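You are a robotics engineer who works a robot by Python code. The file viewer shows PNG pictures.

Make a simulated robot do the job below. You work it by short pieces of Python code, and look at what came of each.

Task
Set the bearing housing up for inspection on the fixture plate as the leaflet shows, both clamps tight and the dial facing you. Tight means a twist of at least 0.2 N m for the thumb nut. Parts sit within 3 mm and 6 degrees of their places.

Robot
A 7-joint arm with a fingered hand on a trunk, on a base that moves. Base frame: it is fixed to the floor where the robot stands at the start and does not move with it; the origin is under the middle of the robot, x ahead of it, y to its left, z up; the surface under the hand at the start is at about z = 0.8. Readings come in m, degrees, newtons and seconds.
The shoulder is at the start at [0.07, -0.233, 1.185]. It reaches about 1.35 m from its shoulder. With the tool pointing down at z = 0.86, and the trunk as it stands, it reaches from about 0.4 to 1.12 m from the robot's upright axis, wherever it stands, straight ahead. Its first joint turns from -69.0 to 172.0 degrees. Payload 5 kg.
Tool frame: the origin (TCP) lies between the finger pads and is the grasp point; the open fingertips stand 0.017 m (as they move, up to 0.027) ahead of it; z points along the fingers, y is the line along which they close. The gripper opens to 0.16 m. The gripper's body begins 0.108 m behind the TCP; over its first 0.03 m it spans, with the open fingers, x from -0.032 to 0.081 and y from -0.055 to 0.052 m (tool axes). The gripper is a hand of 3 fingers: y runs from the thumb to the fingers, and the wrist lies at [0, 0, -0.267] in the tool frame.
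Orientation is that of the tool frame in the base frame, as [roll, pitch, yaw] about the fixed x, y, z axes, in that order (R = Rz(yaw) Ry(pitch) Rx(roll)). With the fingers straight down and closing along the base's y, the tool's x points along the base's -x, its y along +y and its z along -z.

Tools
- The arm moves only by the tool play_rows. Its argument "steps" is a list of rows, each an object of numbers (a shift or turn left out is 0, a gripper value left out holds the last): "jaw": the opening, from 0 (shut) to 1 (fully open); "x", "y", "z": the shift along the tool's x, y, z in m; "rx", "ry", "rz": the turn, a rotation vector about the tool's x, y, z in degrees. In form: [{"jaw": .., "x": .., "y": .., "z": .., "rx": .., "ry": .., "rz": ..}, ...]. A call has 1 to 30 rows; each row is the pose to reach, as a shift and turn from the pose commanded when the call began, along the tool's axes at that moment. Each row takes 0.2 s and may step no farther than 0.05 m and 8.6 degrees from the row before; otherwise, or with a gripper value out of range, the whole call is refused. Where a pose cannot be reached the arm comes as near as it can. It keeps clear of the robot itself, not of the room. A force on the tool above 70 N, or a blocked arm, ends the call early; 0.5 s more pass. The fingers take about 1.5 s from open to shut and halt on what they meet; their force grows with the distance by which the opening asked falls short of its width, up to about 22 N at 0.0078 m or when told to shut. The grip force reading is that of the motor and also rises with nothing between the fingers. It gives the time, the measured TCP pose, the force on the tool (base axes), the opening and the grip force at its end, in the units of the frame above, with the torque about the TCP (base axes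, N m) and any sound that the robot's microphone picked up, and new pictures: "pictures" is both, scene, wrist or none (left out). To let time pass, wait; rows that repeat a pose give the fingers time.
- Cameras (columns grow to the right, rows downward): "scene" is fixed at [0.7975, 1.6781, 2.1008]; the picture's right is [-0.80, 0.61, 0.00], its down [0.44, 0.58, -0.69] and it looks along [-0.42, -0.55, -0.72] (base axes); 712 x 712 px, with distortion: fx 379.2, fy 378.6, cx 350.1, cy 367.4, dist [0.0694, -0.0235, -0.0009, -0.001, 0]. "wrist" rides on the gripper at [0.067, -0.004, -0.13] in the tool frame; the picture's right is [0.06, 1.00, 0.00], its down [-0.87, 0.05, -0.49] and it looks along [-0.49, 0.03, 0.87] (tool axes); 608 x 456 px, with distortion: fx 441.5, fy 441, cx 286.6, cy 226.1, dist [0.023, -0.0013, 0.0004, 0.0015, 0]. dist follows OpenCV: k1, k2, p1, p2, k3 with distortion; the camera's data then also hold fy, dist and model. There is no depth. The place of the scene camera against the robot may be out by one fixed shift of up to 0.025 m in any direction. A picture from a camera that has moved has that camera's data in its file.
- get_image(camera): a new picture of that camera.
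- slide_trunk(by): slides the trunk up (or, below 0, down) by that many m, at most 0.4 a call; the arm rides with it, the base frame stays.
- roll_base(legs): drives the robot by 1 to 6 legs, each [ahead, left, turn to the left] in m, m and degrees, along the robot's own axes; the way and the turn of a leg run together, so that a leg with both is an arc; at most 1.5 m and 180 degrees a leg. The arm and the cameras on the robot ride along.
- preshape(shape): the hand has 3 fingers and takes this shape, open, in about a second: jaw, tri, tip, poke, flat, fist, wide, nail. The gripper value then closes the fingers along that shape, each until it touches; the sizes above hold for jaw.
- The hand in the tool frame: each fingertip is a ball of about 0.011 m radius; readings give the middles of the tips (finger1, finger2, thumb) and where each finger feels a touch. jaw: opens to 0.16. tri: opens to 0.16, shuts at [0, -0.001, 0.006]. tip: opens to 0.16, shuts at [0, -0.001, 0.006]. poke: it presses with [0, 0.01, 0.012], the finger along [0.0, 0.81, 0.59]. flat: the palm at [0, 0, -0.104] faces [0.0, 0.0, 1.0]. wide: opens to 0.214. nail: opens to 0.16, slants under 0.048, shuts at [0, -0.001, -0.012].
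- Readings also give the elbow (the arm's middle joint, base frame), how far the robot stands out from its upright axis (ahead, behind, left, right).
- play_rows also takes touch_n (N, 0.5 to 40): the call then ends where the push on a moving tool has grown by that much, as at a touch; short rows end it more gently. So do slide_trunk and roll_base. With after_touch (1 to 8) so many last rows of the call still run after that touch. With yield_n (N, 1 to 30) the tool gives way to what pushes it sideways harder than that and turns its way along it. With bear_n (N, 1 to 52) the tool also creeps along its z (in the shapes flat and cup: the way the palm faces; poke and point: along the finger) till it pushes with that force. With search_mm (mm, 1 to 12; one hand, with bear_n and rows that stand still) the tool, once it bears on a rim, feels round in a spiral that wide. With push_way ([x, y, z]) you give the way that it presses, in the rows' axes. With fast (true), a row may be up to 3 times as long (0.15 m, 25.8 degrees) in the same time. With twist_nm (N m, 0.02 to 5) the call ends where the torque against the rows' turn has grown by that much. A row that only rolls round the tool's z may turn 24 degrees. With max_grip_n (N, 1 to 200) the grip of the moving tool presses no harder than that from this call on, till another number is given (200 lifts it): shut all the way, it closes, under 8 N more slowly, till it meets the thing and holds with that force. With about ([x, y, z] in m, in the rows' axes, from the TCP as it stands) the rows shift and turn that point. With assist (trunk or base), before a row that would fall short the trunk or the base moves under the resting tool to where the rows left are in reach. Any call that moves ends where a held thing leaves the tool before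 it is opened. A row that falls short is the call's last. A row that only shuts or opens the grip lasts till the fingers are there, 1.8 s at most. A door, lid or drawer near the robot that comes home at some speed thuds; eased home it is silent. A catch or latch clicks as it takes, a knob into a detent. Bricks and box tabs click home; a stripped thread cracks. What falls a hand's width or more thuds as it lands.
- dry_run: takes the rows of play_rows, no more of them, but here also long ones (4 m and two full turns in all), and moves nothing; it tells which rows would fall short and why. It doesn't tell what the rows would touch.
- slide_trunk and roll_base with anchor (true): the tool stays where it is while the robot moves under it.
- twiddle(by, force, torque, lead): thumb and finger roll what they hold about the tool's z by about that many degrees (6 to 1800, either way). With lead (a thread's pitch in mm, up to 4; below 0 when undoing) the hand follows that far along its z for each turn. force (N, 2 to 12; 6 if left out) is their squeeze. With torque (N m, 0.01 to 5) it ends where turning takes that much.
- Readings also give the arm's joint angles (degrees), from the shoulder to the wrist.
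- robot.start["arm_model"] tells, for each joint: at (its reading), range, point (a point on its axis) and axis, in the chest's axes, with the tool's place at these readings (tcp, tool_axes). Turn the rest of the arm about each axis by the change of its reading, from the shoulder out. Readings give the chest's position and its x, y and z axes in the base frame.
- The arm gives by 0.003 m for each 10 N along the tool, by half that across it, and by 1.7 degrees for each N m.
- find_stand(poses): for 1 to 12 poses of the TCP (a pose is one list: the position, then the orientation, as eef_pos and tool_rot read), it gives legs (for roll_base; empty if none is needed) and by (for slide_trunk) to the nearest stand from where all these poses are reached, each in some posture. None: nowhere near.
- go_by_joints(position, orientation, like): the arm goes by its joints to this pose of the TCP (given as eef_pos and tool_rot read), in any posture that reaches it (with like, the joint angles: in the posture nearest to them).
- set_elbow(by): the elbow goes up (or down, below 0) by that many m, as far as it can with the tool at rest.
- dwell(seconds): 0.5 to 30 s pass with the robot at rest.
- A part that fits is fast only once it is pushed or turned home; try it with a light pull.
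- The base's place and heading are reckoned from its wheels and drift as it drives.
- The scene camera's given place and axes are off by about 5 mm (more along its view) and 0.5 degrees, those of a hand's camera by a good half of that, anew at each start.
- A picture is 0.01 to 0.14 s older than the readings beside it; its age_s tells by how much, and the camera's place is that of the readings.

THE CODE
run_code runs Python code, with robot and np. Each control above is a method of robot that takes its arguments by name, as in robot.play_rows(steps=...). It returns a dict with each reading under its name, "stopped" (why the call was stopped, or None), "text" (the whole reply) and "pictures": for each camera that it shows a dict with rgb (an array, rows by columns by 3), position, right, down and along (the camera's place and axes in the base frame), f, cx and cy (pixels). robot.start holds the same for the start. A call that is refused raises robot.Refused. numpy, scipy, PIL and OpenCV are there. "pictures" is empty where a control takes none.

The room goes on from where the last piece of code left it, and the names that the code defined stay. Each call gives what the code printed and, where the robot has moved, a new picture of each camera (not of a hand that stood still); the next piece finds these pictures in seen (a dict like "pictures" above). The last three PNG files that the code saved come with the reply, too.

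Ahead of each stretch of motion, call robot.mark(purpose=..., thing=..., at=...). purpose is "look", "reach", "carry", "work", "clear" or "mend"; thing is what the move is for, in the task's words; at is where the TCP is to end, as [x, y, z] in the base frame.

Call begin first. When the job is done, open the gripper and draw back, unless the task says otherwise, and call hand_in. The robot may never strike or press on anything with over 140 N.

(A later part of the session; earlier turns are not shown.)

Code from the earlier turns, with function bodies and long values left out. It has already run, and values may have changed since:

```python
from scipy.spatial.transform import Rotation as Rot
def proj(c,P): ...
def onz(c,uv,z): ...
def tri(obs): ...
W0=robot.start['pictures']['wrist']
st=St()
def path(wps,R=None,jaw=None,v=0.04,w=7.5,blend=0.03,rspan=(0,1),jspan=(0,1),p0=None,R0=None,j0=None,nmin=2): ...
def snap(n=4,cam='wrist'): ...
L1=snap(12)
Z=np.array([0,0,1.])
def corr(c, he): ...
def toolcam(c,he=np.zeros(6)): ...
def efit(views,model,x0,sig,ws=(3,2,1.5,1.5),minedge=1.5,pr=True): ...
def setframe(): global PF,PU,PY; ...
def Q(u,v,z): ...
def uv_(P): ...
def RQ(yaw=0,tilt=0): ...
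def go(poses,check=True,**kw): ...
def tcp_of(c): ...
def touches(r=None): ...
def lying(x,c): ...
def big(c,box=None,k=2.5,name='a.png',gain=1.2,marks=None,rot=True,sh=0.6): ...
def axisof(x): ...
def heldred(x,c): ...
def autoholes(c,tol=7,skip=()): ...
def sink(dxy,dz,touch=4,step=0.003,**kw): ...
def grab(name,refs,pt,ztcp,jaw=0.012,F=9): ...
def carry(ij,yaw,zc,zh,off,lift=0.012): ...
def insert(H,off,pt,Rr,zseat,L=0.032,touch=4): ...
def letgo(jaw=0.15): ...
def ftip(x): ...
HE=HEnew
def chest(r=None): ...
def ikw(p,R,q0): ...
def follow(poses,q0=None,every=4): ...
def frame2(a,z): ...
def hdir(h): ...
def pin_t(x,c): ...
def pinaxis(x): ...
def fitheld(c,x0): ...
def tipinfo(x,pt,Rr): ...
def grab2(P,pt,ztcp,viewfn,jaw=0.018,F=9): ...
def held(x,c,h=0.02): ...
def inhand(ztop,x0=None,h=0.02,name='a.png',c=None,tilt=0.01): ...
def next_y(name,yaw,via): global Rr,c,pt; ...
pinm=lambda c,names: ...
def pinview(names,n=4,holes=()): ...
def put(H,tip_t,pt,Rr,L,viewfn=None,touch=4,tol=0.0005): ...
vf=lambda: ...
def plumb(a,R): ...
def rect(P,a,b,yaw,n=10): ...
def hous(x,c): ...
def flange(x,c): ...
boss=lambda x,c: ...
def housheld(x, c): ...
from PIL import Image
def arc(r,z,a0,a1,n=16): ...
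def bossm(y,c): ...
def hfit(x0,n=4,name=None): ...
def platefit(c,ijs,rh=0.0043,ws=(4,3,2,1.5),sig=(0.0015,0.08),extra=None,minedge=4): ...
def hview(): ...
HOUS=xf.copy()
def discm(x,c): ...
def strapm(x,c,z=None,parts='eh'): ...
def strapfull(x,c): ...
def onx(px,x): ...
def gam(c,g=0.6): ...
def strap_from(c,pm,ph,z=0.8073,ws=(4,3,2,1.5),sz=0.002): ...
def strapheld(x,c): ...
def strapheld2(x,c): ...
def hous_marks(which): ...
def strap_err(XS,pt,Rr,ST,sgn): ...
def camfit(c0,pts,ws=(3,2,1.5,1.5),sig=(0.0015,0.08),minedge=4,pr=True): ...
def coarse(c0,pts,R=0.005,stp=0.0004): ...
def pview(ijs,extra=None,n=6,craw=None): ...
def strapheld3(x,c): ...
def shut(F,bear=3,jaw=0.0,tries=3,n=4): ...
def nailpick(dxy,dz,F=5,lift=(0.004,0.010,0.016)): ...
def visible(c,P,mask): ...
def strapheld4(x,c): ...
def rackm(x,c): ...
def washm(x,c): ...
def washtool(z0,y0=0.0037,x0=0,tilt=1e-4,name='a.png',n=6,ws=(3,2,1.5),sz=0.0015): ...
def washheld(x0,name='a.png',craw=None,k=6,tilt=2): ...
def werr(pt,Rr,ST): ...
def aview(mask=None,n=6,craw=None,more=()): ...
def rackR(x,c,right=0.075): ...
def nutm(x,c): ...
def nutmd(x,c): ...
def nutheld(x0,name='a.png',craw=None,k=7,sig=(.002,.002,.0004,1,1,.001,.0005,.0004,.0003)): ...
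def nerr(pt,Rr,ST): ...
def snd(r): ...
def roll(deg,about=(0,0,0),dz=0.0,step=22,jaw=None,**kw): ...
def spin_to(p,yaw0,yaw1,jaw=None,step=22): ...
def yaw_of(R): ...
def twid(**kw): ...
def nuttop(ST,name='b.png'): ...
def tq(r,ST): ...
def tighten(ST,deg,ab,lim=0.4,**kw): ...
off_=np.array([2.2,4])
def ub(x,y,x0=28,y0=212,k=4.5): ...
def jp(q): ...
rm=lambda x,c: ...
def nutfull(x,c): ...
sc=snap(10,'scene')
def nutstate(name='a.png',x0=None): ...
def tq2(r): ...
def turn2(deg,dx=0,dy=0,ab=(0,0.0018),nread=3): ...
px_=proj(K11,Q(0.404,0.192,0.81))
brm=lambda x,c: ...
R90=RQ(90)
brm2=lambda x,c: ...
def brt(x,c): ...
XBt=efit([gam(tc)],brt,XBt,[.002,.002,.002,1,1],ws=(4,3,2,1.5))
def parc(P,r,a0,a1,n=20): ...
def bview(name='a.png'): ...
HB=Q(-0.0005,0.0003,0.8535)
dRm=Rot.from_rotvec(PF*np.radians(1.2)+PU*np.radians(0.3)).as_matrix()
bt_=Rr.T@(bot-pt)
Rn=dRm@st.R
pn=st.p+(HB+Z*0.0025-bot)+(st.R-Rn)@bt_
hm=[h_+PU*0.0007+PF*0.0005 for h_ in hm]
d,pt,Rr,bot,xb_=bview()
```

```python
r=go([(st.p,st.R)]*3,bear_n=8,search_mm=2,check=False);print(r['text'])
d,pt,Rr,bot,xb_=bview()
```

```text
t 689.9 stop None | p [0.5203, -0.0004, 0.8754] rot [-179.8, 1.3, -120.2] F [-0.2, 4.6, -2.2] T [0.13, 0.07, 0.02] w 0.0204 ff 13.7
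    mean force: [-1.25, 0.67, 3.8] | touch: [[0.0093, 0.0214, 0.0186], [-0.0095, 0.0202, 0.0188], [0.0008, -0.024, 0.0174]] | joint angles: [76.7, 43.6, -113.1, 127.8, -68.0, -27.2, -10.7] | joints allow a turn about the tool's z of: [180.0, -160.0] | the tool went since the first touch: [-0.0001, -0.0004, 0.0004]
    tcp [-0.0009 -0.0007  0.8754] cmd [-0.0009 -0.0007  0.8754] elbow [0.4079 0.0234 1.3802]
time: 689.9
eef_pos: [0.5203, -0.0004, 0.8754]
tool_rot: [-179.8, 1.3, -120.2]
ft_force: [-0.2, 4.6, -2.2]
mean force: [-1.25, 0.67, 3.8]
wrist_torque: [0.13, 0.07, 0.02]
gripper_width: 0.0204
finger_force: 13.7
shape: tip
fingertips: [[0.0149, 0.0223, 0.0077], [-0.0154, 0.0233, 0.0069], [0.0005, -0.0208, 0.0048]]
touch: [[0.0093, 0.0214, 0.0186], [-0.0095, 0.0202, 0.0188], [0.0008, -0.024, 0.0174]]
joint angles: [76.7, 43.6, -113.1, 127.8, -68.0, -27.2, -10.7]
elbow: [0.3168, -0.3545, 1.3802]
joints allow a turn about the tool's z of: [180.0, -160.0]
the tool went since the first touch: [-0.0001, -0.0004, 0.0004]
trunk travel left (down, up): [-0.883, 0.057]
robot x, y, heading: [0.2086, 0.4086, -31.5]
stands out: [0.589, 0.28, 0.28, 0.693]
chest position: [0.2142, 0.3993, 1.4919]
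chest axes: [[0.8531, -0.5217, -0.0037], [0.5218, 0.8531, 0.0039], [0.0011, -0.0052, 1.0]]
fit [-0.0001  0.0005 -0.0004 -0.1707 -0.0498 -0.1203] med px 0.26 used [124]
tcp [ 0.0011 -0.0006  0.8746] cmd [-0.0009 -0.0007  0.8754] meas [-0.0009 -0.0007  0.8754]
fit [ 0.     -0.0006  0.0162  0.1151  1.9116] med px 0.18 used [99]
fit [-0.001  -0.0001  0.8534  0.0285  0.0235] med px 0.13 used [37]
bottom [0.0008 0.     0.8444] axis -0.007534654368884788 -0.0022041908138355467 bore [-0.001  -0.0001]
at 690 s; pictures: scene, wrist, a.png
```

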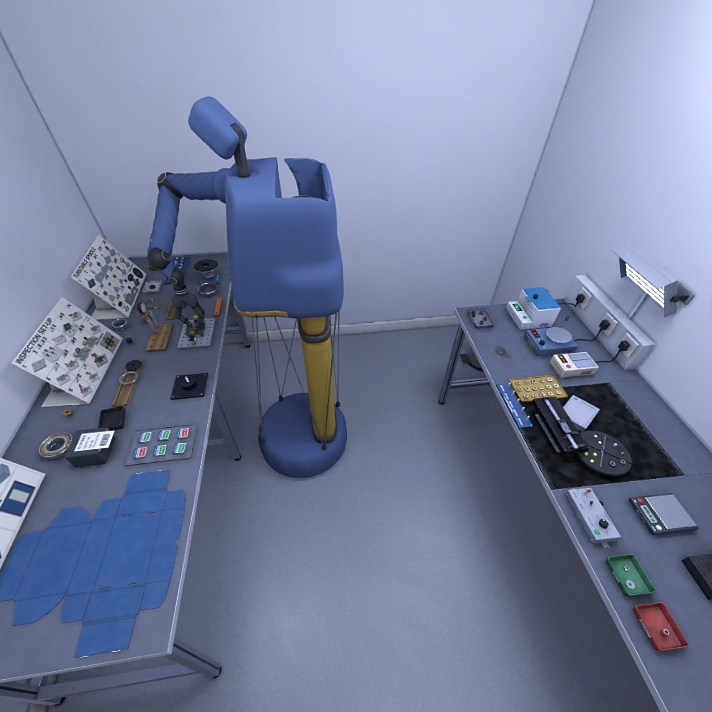

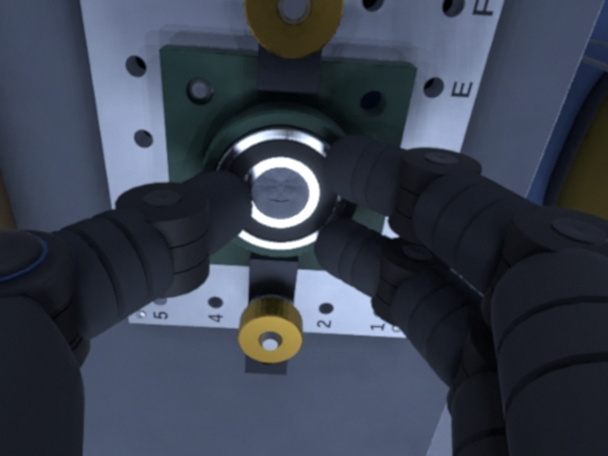

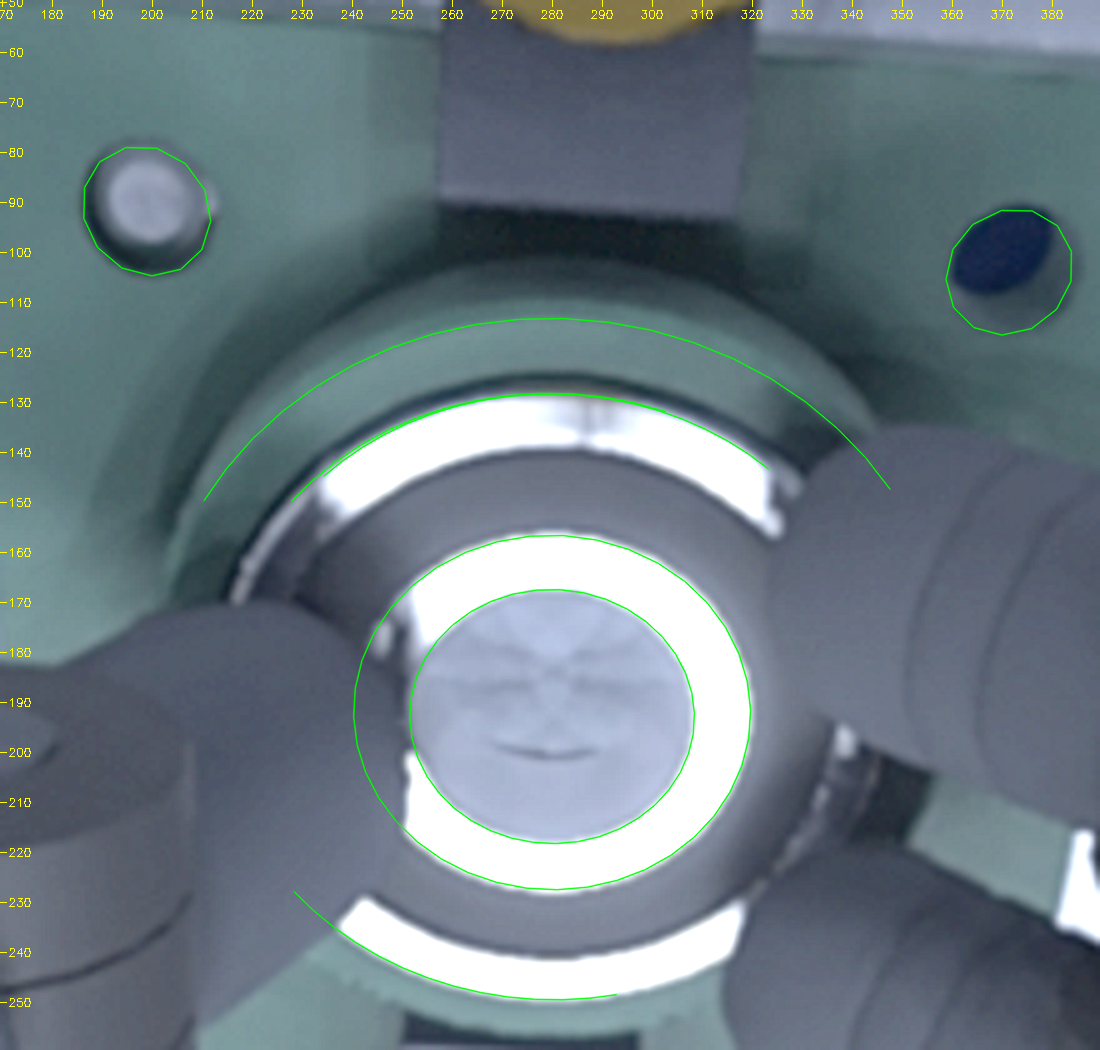

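```python
r=go([(st.p,st.R,0.2),(st.p+Z*0.003,st.R,0.24)],check=False);print(snd(r))
craw=snap(8);d,pt,Rr=pview([(1,2),(0,2),(1,-2),(-3,1),(-3,-1)],extra=hm,craw=craw)
def brw(x,c):
    M=Rot.from_rotvec(PU*x[3]+PF*x[4],degrees=True).as_matrix();P=Q(*x[:3])
    return [(l-P)@M.T+P for l in [parc(P,0.0235,-40,40),parc(P,0.0235,140,220),parc(P,0.0099,0,360,40),parc(P,0.0138,0,360,40),parc(P,0.0201,-45,45),parc(P,0.0201,135,225)]]
XBw=efit([gam(d)],brw,[0.0003,0,0.857,0,0],[.001,.001,.002,1,1],ws=(6,4,3,2,1.5))
big(gam(d),(170,70,390,280),5,'a.png',1.2,marks=brw(XBw,d))
```

```text
t 691.8 stop None | p [0.5186, -0.0022, 0.879] rot [-179.9, 1.4, -120.2] F [-0.5, 1.0, -0.1] T [-0.02, 0.03, -0.02] w 0.0386 ff 0.1
    joint angles: [76.9, 43.8, -112.9, 128.0, -68.2, -27.0, -10.6] | joints allow a turn about the tool's z of: [180.0, -160.0]
    tcp [ 0.0015 -0.0013  0.879 ] cmd [-0.0009 -0.0007  0.8784] elbow [0.4117 0.0219 1.3808]
[]
fit [-0.0004  0.0007  0.0007 -0.2715 -0.1623  0.0253] med px 0.26 used [122]
tcp [ 0.0019 -0.0004  0.8777] cmd [-0.0009 -0.0007  0.8784] meas [ 0.0015 -0.0013  0.879 ]
fit [ 0.0001  0.0001  0.857  -0.0841 -0.9156] med px 0.13 used [160]
at 692 s; pictures: scene, wrist, a.png
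```

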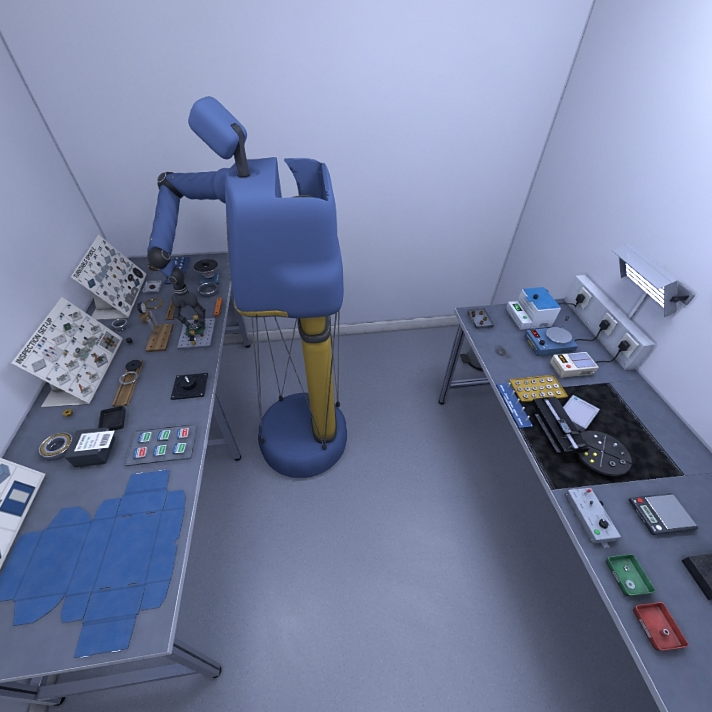

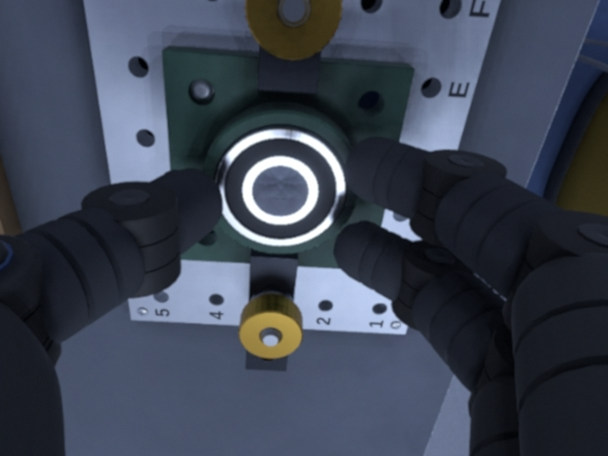

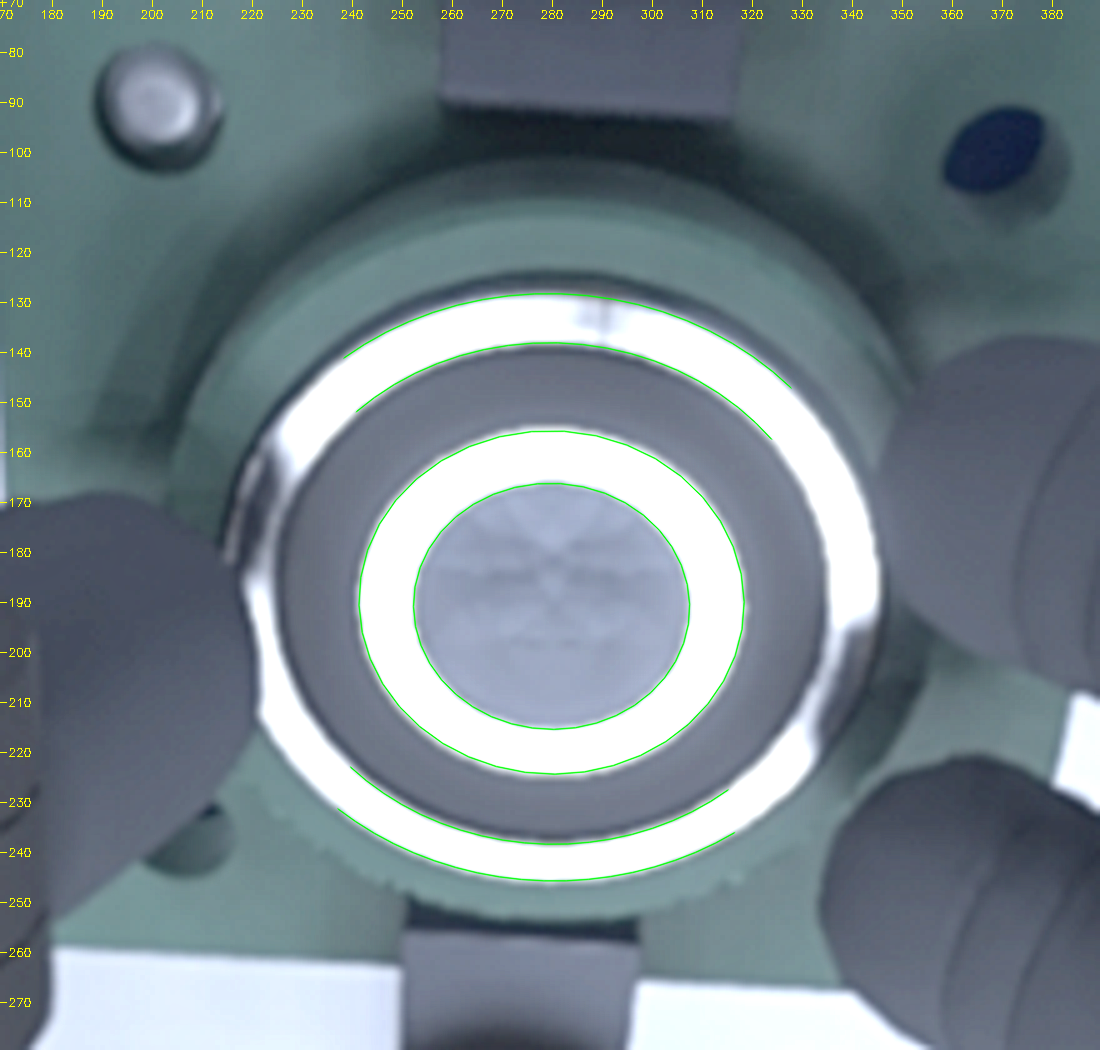

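```python
st.p,st.R=pt.copy(),Rr.copy()
st.thing='plug'
print(uv_(onz(corr(W0,HE),np.array([295.5,172.]),0.825)))
robot.mark(purpose='reach',thing='plug',at=Q(-0.04,0.32,0.83).tolist())
R0_=RQ(0)
ps=path([Q(0.0,0.0,0.93),Q(-0.035,0.24,0.965),Q(-0.04,0.315,0.94),Q(-0.04,0.315,0.895)],R0_,jaw=0.3,blend=0.05,rspan=(0.1,0.75))
follow(ps)
r=go(ps)
K17=corr(snap(8),HE);big(gam(K17),None,1.8,'a.png',1.2,marks=[Q(-0.04,0.32,0.825)])
```

```text
[-0.0405  0.3141  0.825 ]
0 [  77.   44. -113.  128.  -68.  -26.  -11.] err 0.0 [0.4165 0.0196 1.3852]
4 [  82.   43. -109.  127.  -72.  -19.    6.] err 0.0 [0.4078 0.034  1.4201]
8 [  83.   40. -106.  118.  -73.  -14.   29.] err 0.0 [0.3841 0.0529 1.4269]
12 [  83.   37. -102.  107.  -75.  -10.   52.] err 0.0 [0.353  0.0737 1.4284]
16 [  82.   32. -101.   95.  -75.   -8.   61.] err 0.0 [0.3139 0.0945 1.4197]
20 [  79.   29. -103.   87.  -72.   -8.   56.] err 0.0 [0.2894 0.1014 1.3916]
t 696.5 stop None | p [0.8115, -0.1256, 0.8973] rot [-179.7, 0.3, 149.3] F [0.5, -0.6, 0.6] T [-0.02, -0.02, -0.01] w 0.0468 ff 0.2
    joint angles: [83.9, 28.6, -109.4, 89.0, -67.8, -5.7, 59.6] | joints allow a turn about the tool's z of: [120.0, -240.0]
    tcp [-0.0413  0.3137  0.8973] cmd [-0.04   0.315  0.895] elbow [0.2779 0.1088 1.424 ]
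at 696 s; pictures: scene, wrist, a.png
```

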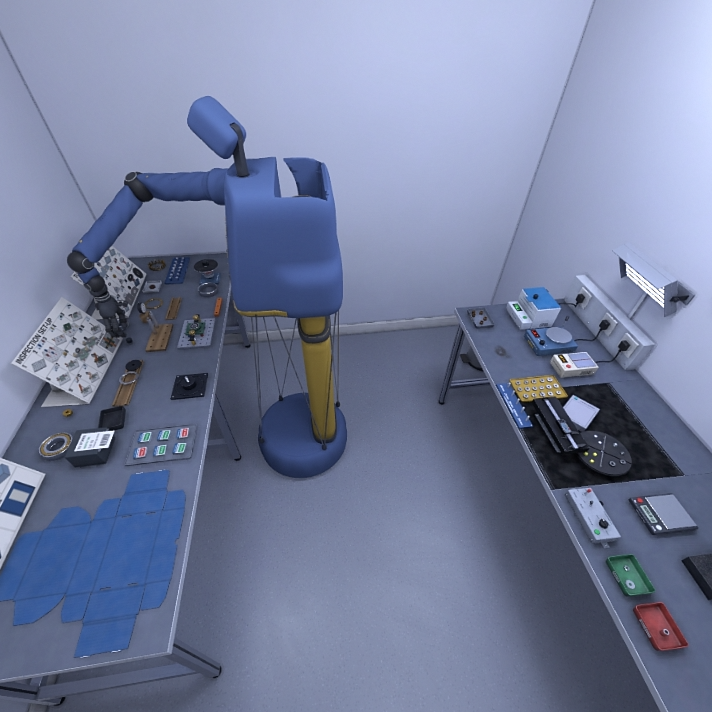

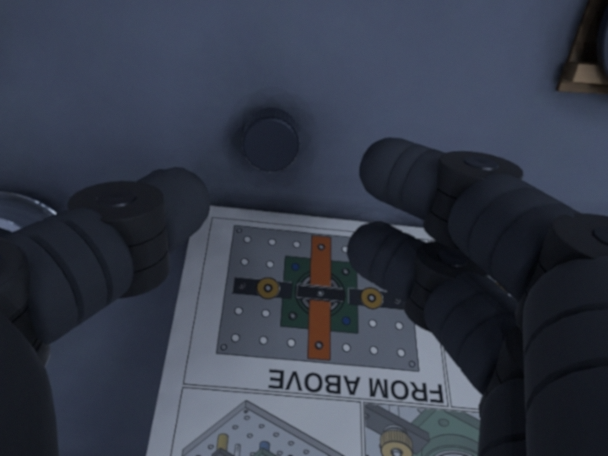

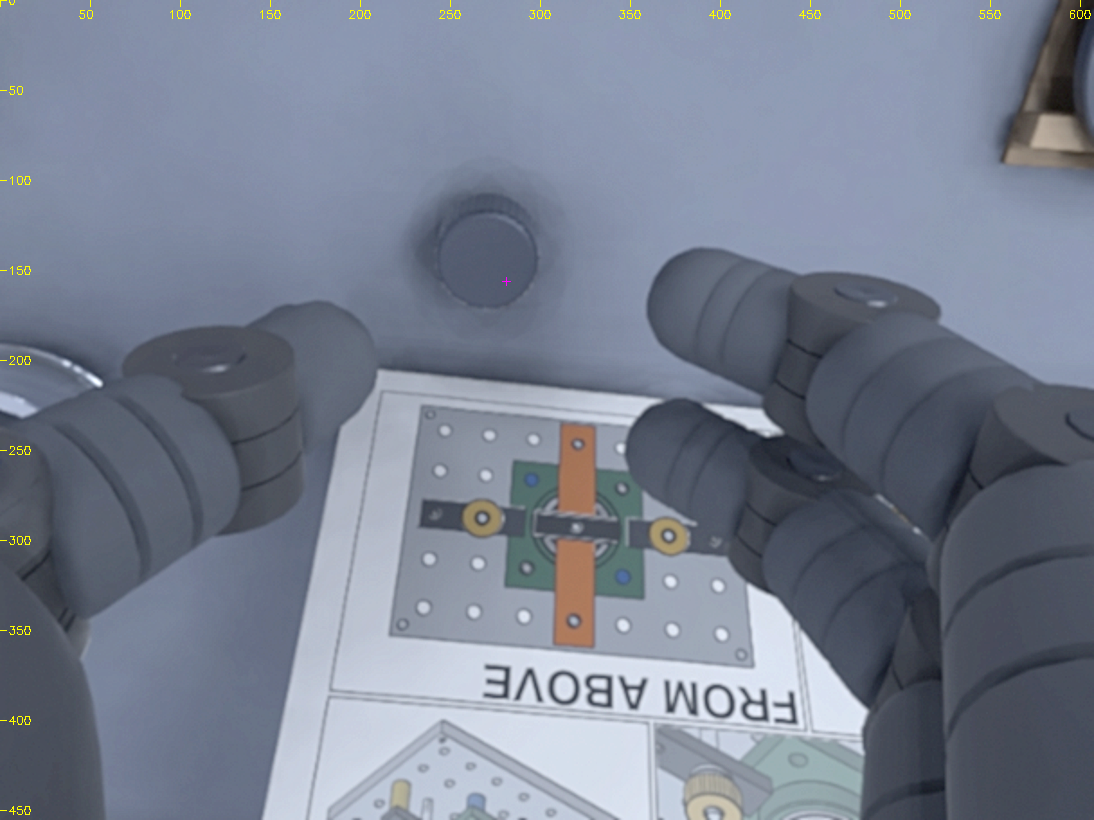

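```python
cW=corr(W0,HE)
big(gam(K17,0.5),(225,90,320,185),9,'a.png',1.3)
big(gam(cW,0.5),(265,135,325,200),12,'b.png',1.3)
print(tri([cW,K17],[np.array([295.5,172.]),np.array([271.3,144.])]))
P_=tri([cW,K17],[np.array([295.5,172.]),np.array([271.3,144.])]);P_=P_[0] if isinstance(P_,tuple) else P_;print(uv_(P_))
sc=snap(10,'scene');px_=proj(sc,P_)+off_
big(sc,(int(px_[0])-20,int(px_[1])-20,int(px_[0])+20,int(px_[1])+20),20,'c.png',1.4)
```

```text
Traceback (most recent call last):
  File "code200", line 4, in <module>
    print(tri([cW,K17],[np.array([295.5,172.]),np.array([271.3,144.])]))
          ~~~^^^^^^^^^^^^^^^^^^^^^^^^^^^^^^^^^^^^^^^^^^^^^^^^^^^^^^^^^^
TypeError: tri() takes 1 positional argument but 2 were given
at 696 s; pictures: a.png, b.png
```

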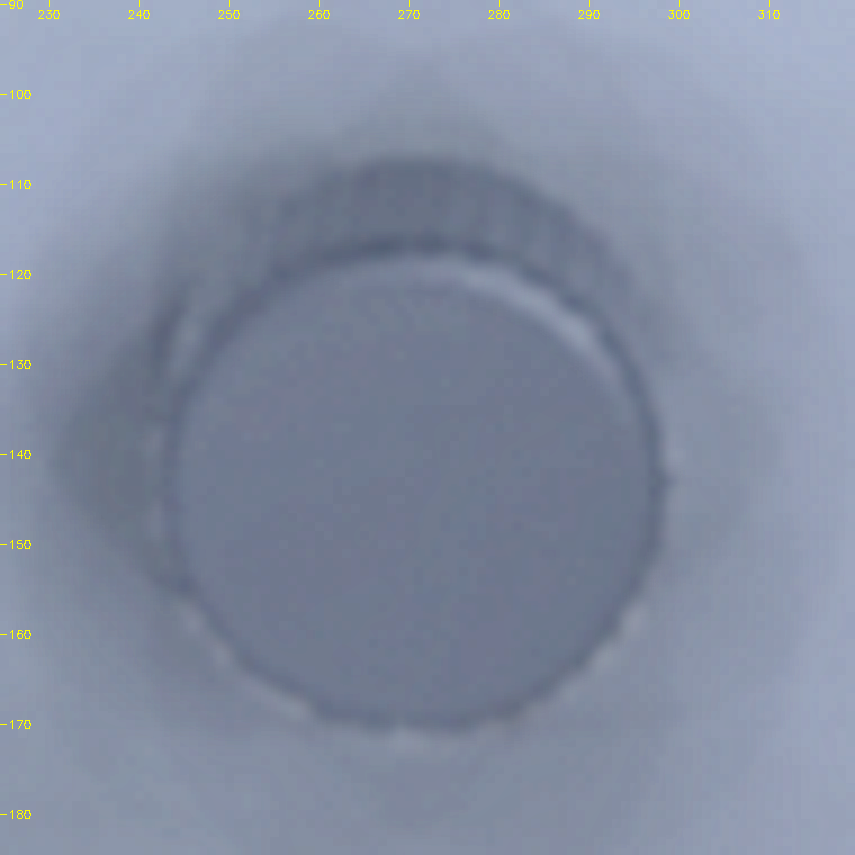

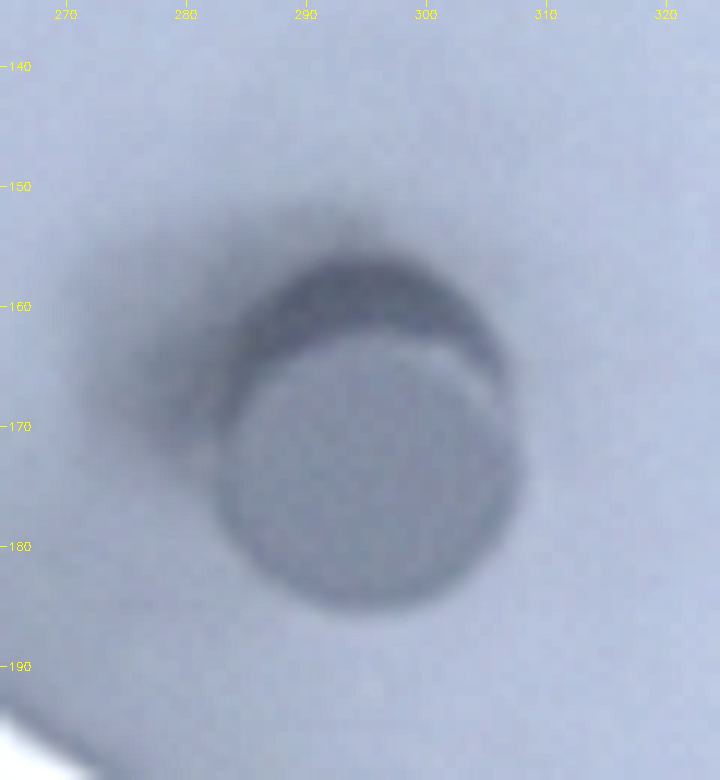

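```python
P_=tri([(cW,np.array([295.4,173.8])),(K17,np.array([270.7,143.8]))]);print(P_);P_=P_[0] if isinstance(P_,tuple) else P_;print(uv_(P_))
for z_ in(0.82,0.825,0.83,0.835):
    a_=onz(K17,np.array([270.7,143.8]),z_);b_=onz(K17,np.array([298.3,143.8]),z_);aw=onz(cW,np.array([295.4,173.8]),z_);bw=onz(cW,np.array([308.0,173.8]),z_)
    print(z_,uv_(a_),np.linalg.norm(a_-b_),uv_(aw),np.linalg.norm(aw-bw))
sc=snap(10,'scene');px_=proj(sc,P_)+off_
big(sc,(int(px_[0])-20,int(px_[1])-20,int(px_[0])+20,int(px_[1])+20),20,'c.png',1.4)
big(L1,(100,150,210,265),8,'b.png',1.0)
Image.open('b.png').rotate(180).save('b.png')
```

```text
(array([ 0.803 , -0.1272,  0.8483]), [array([ 0.4, -0.7]), array([-0. ,  1.9])])
[-0.0356  0.3072  0.8483]
0.82 [-0.035   0.3162  0.82  ] 0.013058000636057047 [-0.0428  0.3174  0.82  ] 0.012790714589053832
0.825 [-0.0351  0.3144  0.825 ] 0.012733165100824388 [-0.0415  0.3157  0.825 ] 0.01263734575319887
0.83 [-0.0352  0.3127  0.83  ] 0.01240832956559178 [-0.0403  0.314   0.83  ] 0.012483976917343905
0.835 [-0.0353  0.311   0.835 ] 0.01208349403035912 [-0.039   0.3124  0.835 ] 0.012330608081488939
at 696 s; pictures: c.png, b.png
```

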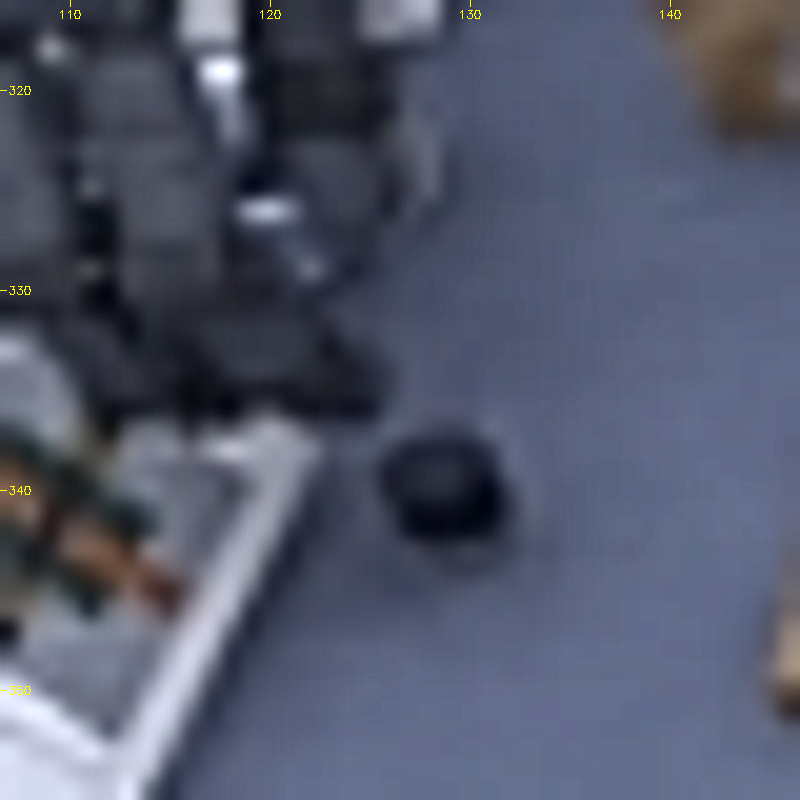

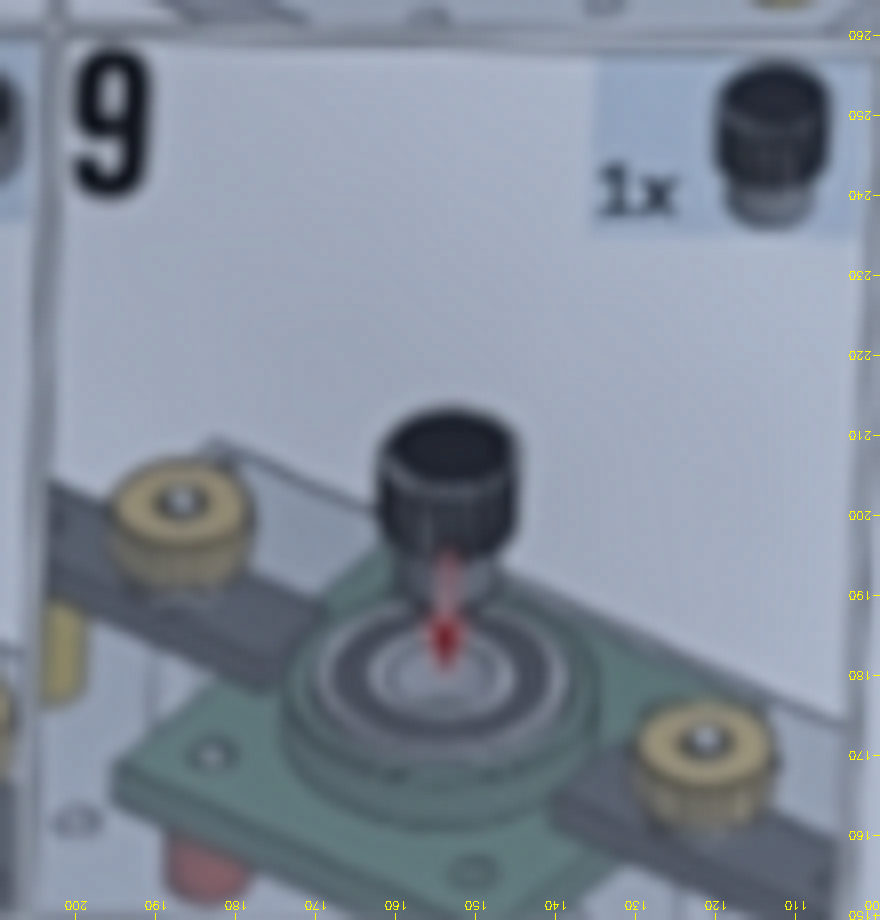

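```python
pt,Rr=tcp_of(K17);st.p,st.R=pt.copy(),Rr.copy()
PG=Q(-0.0352,0.3133,0.8283)
tgt=PG-R0_@np.array([0,0.003,0]);tgt[2]=0.836
r=go(path([np.r_[tgt[:2],0.865],tgt],R0_,jaw=0.2,v=0.018,blend=0.02,jspan=(0,0.6)))
craw=snap(10);tc=toolcam(craw,HE);K18=corr(craw,HE)
def plt_(x,c):
    M=Rot.from_rotvec([x[3],x[4],0],degrees=True).as_matrix()
    return [l@M.T+x[:3] for l in [arc(x[5],0,-75,20,20),arc(x[5],0,70,110,8),arc(x[5],0,160,255,20),arc(x[5],x[6],-45,20,14)]]
pt,Rr=tcp_of(K18);x0=np.r_[Rr.T@(PG-pt),0,0,0.0126,0.018]
big(gam(tc,0.5),(200,130,370,280),6,'a.png',1.3,marks=plt_(x0,tc));print(x0,r['fingertips'])
```

```text
t 698.1 stop None | p [0.8098, -0.1351, 0.8339] rot [-179.7, 0.3, 149.3] F [0.5, 0.1, -0.3] T [0.02, -0.01, -0.02] w 0.0316 ff 0.0
    joint angles: [80.2, 27.6, -111.3, 84.5, -63.6, -6.9, 56.4] | joints allow a turn about the tool's z of: [120.0, -240.0]
    tcp [-0.0322  0.317   0.8339] cmd [-0.0322  0.3133  0.836 ] elbow [0.2695 0.1086 1.391 ]
[0.0027 0.0033 0.0075 0.     0.     0.0126 0.018 ] [[0.0149, 0.0257, 0.006], [-0.0145, 0.0262, 0.0074], [0.0001, -0.0268, 0.0051]]
at 698 s; pictures: scene, wrist, a.png
```

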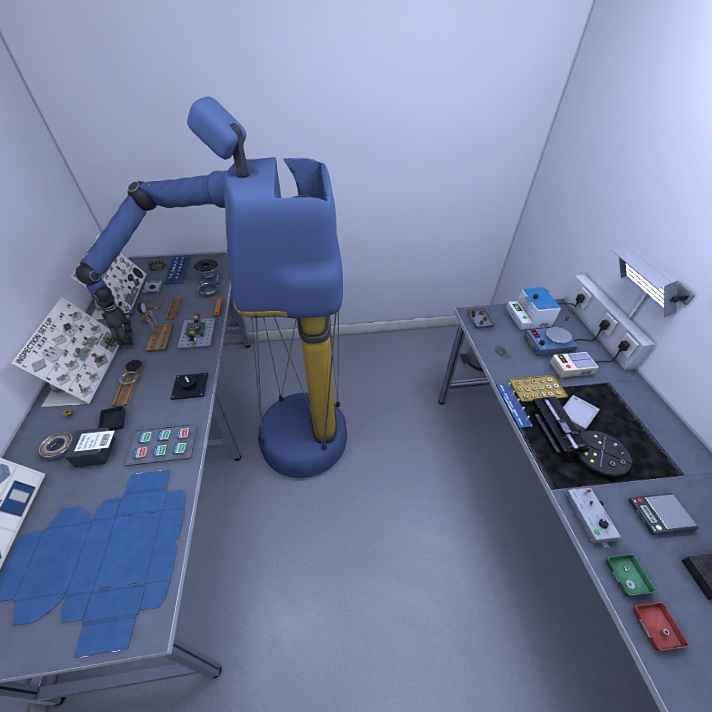

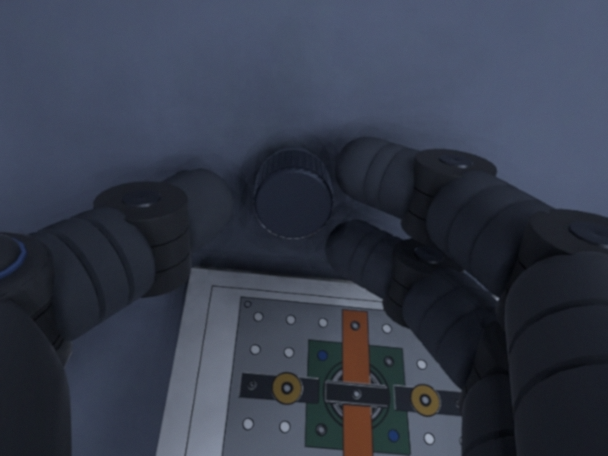

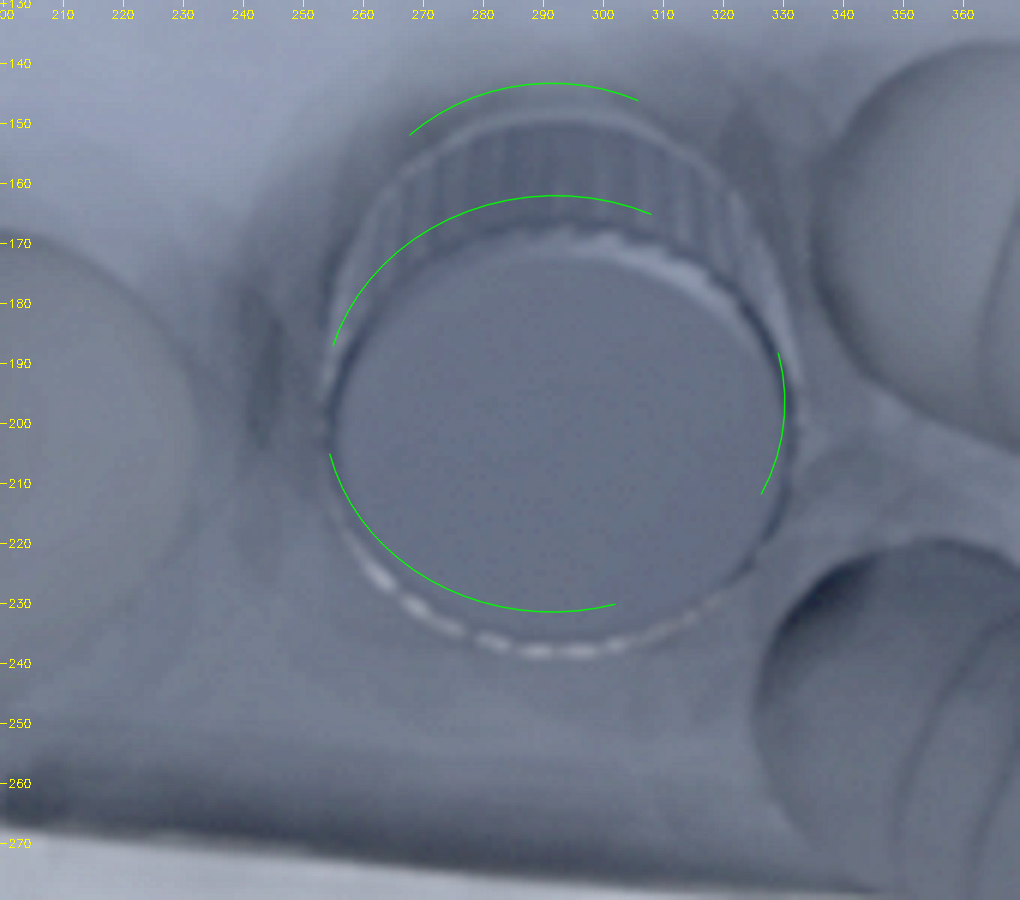

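```python
p1=st.p+st.R@np.array([0.0003,0.0005,0.0055])
r=go([(p1,st.R,0.17),(p1,st.R,0.15)],check=False,quiet=True)
r=shut(10,bear=0,n=3)
assert r['finger_force']>6
p0=st.p.copy();robot.mark(purpose='carry',thing='plug',at=Q(0,0,0.877).tolist())
r=go([(p0+Z*d_,st.R) for d_ in(0.004,0.011,0.018)]);print(r['fingertips'])
craw=snap(10);tc=toolcam(craw,HE)
x0=np.r_[0,0.003,0.0015,0,0,0.0126,0.018]
big(gam(tc,0.5),(200,130,370,280),6,'a.png',1.3,marks=plt_(x0,tc))
```

```text
t 700.5 stop None | p [0.8079, -0.1337, 0.8288] rot [-179.8, 0.3, 149.3] F [-0.3, -0.7, 0.3] T [0.0, -0.02, 0.03] w 0.0164 ff 7.3
    mean force: [0.02, 0.14, -0.13] | touch: [[0.0095, 0.0131, 0.006], [-0.0079, 0.0135, 0.006], [-0.0004, -0.0093, 0.0049]] | joint angles: [79.8, 27.5, -111.3, 84.3, -63.3, -7.2, 56.2] | joints allow a turn about the tool's z of: [120.0, -240.0]
    tcp [-0.0325  0.3147  0.8288] cmd [-0.0327  0.313   0.8305] elbow [0.2719 0.1063 1.3899]
t 701.2 stop None | p [0.8079, -0.1337, 0.8288] rot [-179.8, 0.3, 149.3] F [0.0, 0.2, 0.1] T [0.01, -0.02, -0.01] w 0.0163 ff 7.9
    mean force: [0.01, -0.43, 0.31] | touch: [[0.0098, 0.0134, 0.0066], [-0.0079, 0.0127, 0.0062], [-0.0002, -0.0087, 0.0048]] | joint angles: [79.8, 27.5, -111.3, 84.3, -63.3, -7.2, 56.2] | joints allow a turn about the tool's z of: [120.0, -240.0]
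    tcp [-0.0325  0.3147  0.8288] cmd [-0.0327  0.313   0.8305] elbow [0.2719 0.1063 1.3899]
t 701.9 stop None | p [0.8079, -0.1337, 0.8288] rot [-179.8, 0.3, 149.3] F [-0.6, 0.4, -0.2] T [0.0, -0.01, -0.02] w 0.0165 ff 8.7
    mean force: [0.06, 0.08, -0.34] | touch: [[0.01, 0.0126, 0.0062], [-0.0079, 0.0122, 0.0054], [0.0001, -0.009, 0.0052]] | joint angles: [79.8, 27.5, -111.3, 84.3, -63.3, -7.2, 56.2] | joints allow a turn about the tool's z of: [120.0, -240.0]
    tcp [-0.0325  0.3147  0.8288] cmd [-0.0327  0.313   0.8305] elbow [0.2719 0.1063 1.3899]
[[0.0146, 0.0188, 0.0061], [-0.0155, 0.0182, 0.006], [0.0002, -0.0195, 0.0045]]
t 703.1 stop None | p [0.8078, -0.1344, 0.8481] rot [-179.8, 0.3, 149.3] F [0.5, -0.3, -0.6] T [-0.02, 0.01, -0.01] w 0.0161 ff 9.8
    touch: [[0.0099, 0.0131, 0.0058], [-0.0071, 0.0119, 0.0067], [-0.0004, -0.0092, 0.0053]] | joint angles: [80.9, 28.1, -110.7, 85.7, -64.6, -6.9, 56.9] | joints allow a turn about the tool's z of: [120.0, -240.0]
    tcp [-0.0318  0.315   0.8481] cmd [-0.0327  0.313   0.8485] elbow [0.2755 0.1074 1.4003]
[[0.0146, 0.0188, 0.0061], [-0.015, 0.0172, 0.0063], [0.0002, -0.0195, 0.0045]]
at 703 s; pictures: scene, wrist, a.png
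```

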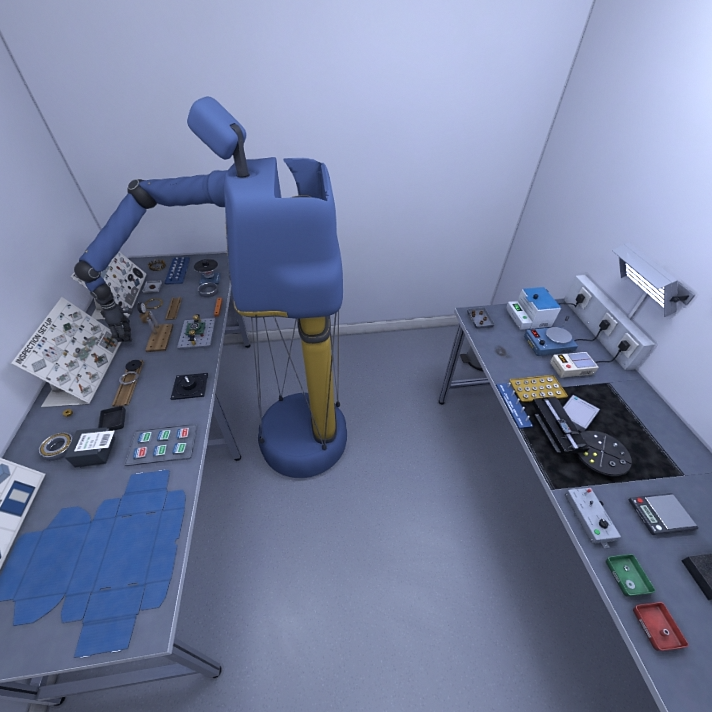

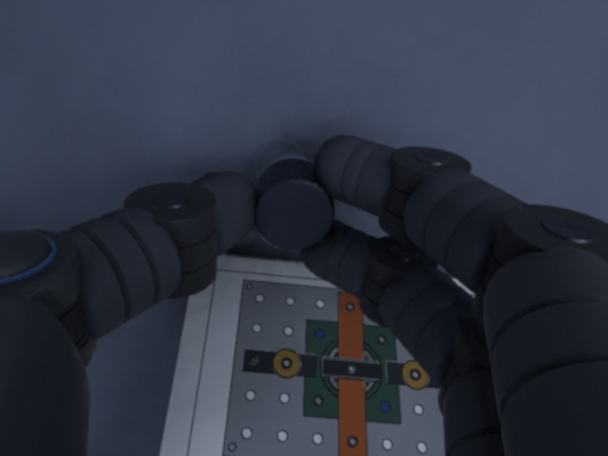

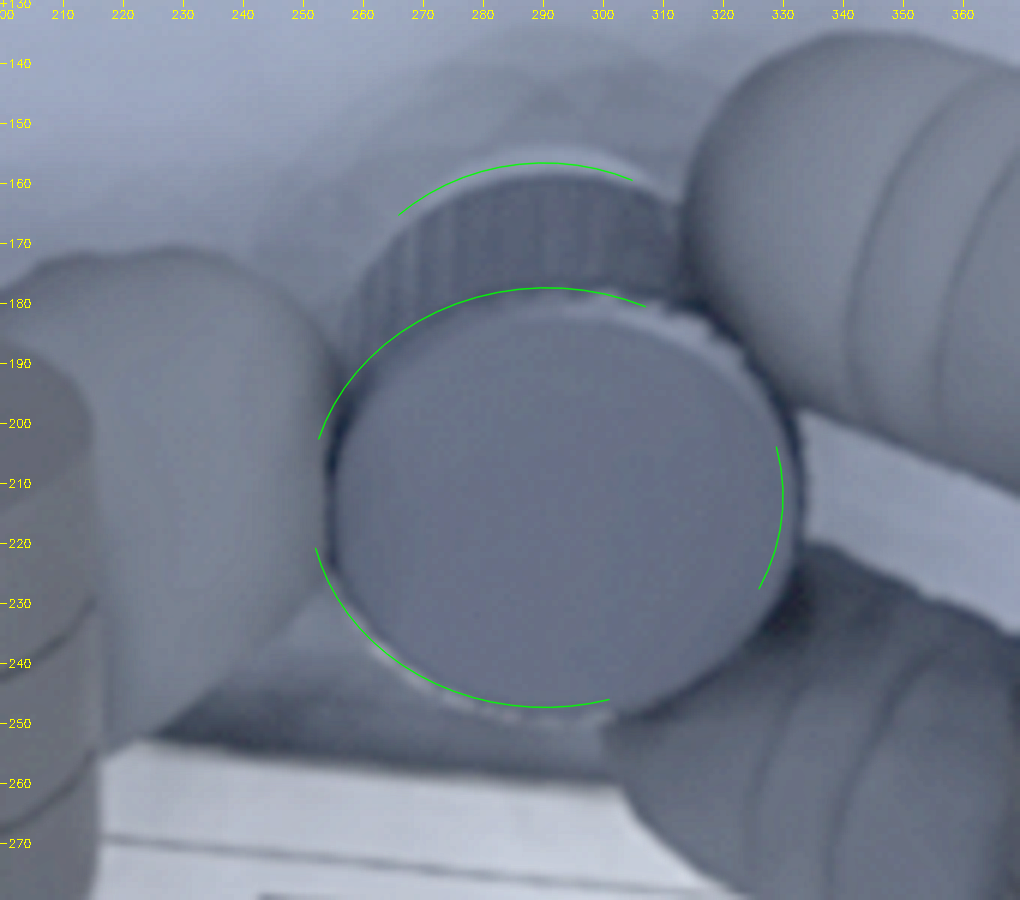

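```python
st.p,st.R=tcp_of(corr(craw,HE))
pb=np.array([0.0003,0.0039,0.0303]);BC=Q(0.0002,0.0001,0.856)
tgt=BC+Z*0.008-R90@pb
ps=path([np.r_[st.p[:2],0.96],Q(-0.025,0.15,0.96),np.r_[tgt[:2],0.935],tgt],R90,blend=0.05,v=0.035,rspan=(0.25,0.8))
r=go(ps);print(r['fingertips'])
def gview(name='a.png'):
    craw=snap(8);d,pt,Rr=pview([(1,2),(0,2),(1,-2),(-3,1),(-3,-1)],extra=hm,craw=craw)
    e=pt+Rr@pb-BC;print('plug - bore',e@PU,e@PF,e[2],'axis',-Rr[:,2]@PU,-Rr[:,2]@PF)
    mk=[l@Rr.T+pt for l in plt_(np.r_[0.0003,0.0039,0.0003,0,0,0.0126,0.018],None)+[arc(0.0099,0.030,-50,50,14)+[0.0003,0.0039,0.0003]]]+brw(np.r_[uv_(BC),0,0],None)
    big(gam(d),(200,100,380,280),6,name,1.2,marks=mk);return d,pt,Rr,e
d,pt,Rr,e=gview()
```

```text
t 708.3 stop None | p [0.5237, -0.0022, 0.8969] rot [179.5, 0.3, -120.6] F [0.1, 0.1, -0.9] T [0.02, -0.01, -0.02] w 0.0161 ff 9.6
    touch: [[0.0099, 0.0128, 0.006], [-0.0085, 0.0118, 0.0055], [-0.0001, -0.0091, 0.0045]] | joint angles: [86.5, 40.2, -121.8, 129.6, -64.0, -22.8, -6.2] | joints allow a turn about the tool's z of: [180.0, -170.0]
    tcp [-0.0011  0.0031  0.8969] cmd [-0.0001  0.004   0.8943] elbow [0.3845 0.0511 1.439 ]
[[0.0146, 0.0188, 0.0061], [-0.015, 0.0172, 0.0063], [0.0002, -0.0195, 0.0045]]
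fit [-0.0005  0.0004 -0.0006 -0.1421 -0.1675 -0.0425] med px 0.26 used [119]
tcp [0.0007 0.0046 0.8952] cmd [-0.0001  0.004   0.8943] meas [-0.0011  0.0031  0.8969]
plug - bore 0.0004983897851985569 0.0002751285825758175 0.008963677721521068 axis 0.009672211057239548 0.011643683667673854
at 708 s; pictures: scene, wrist, a.png
```

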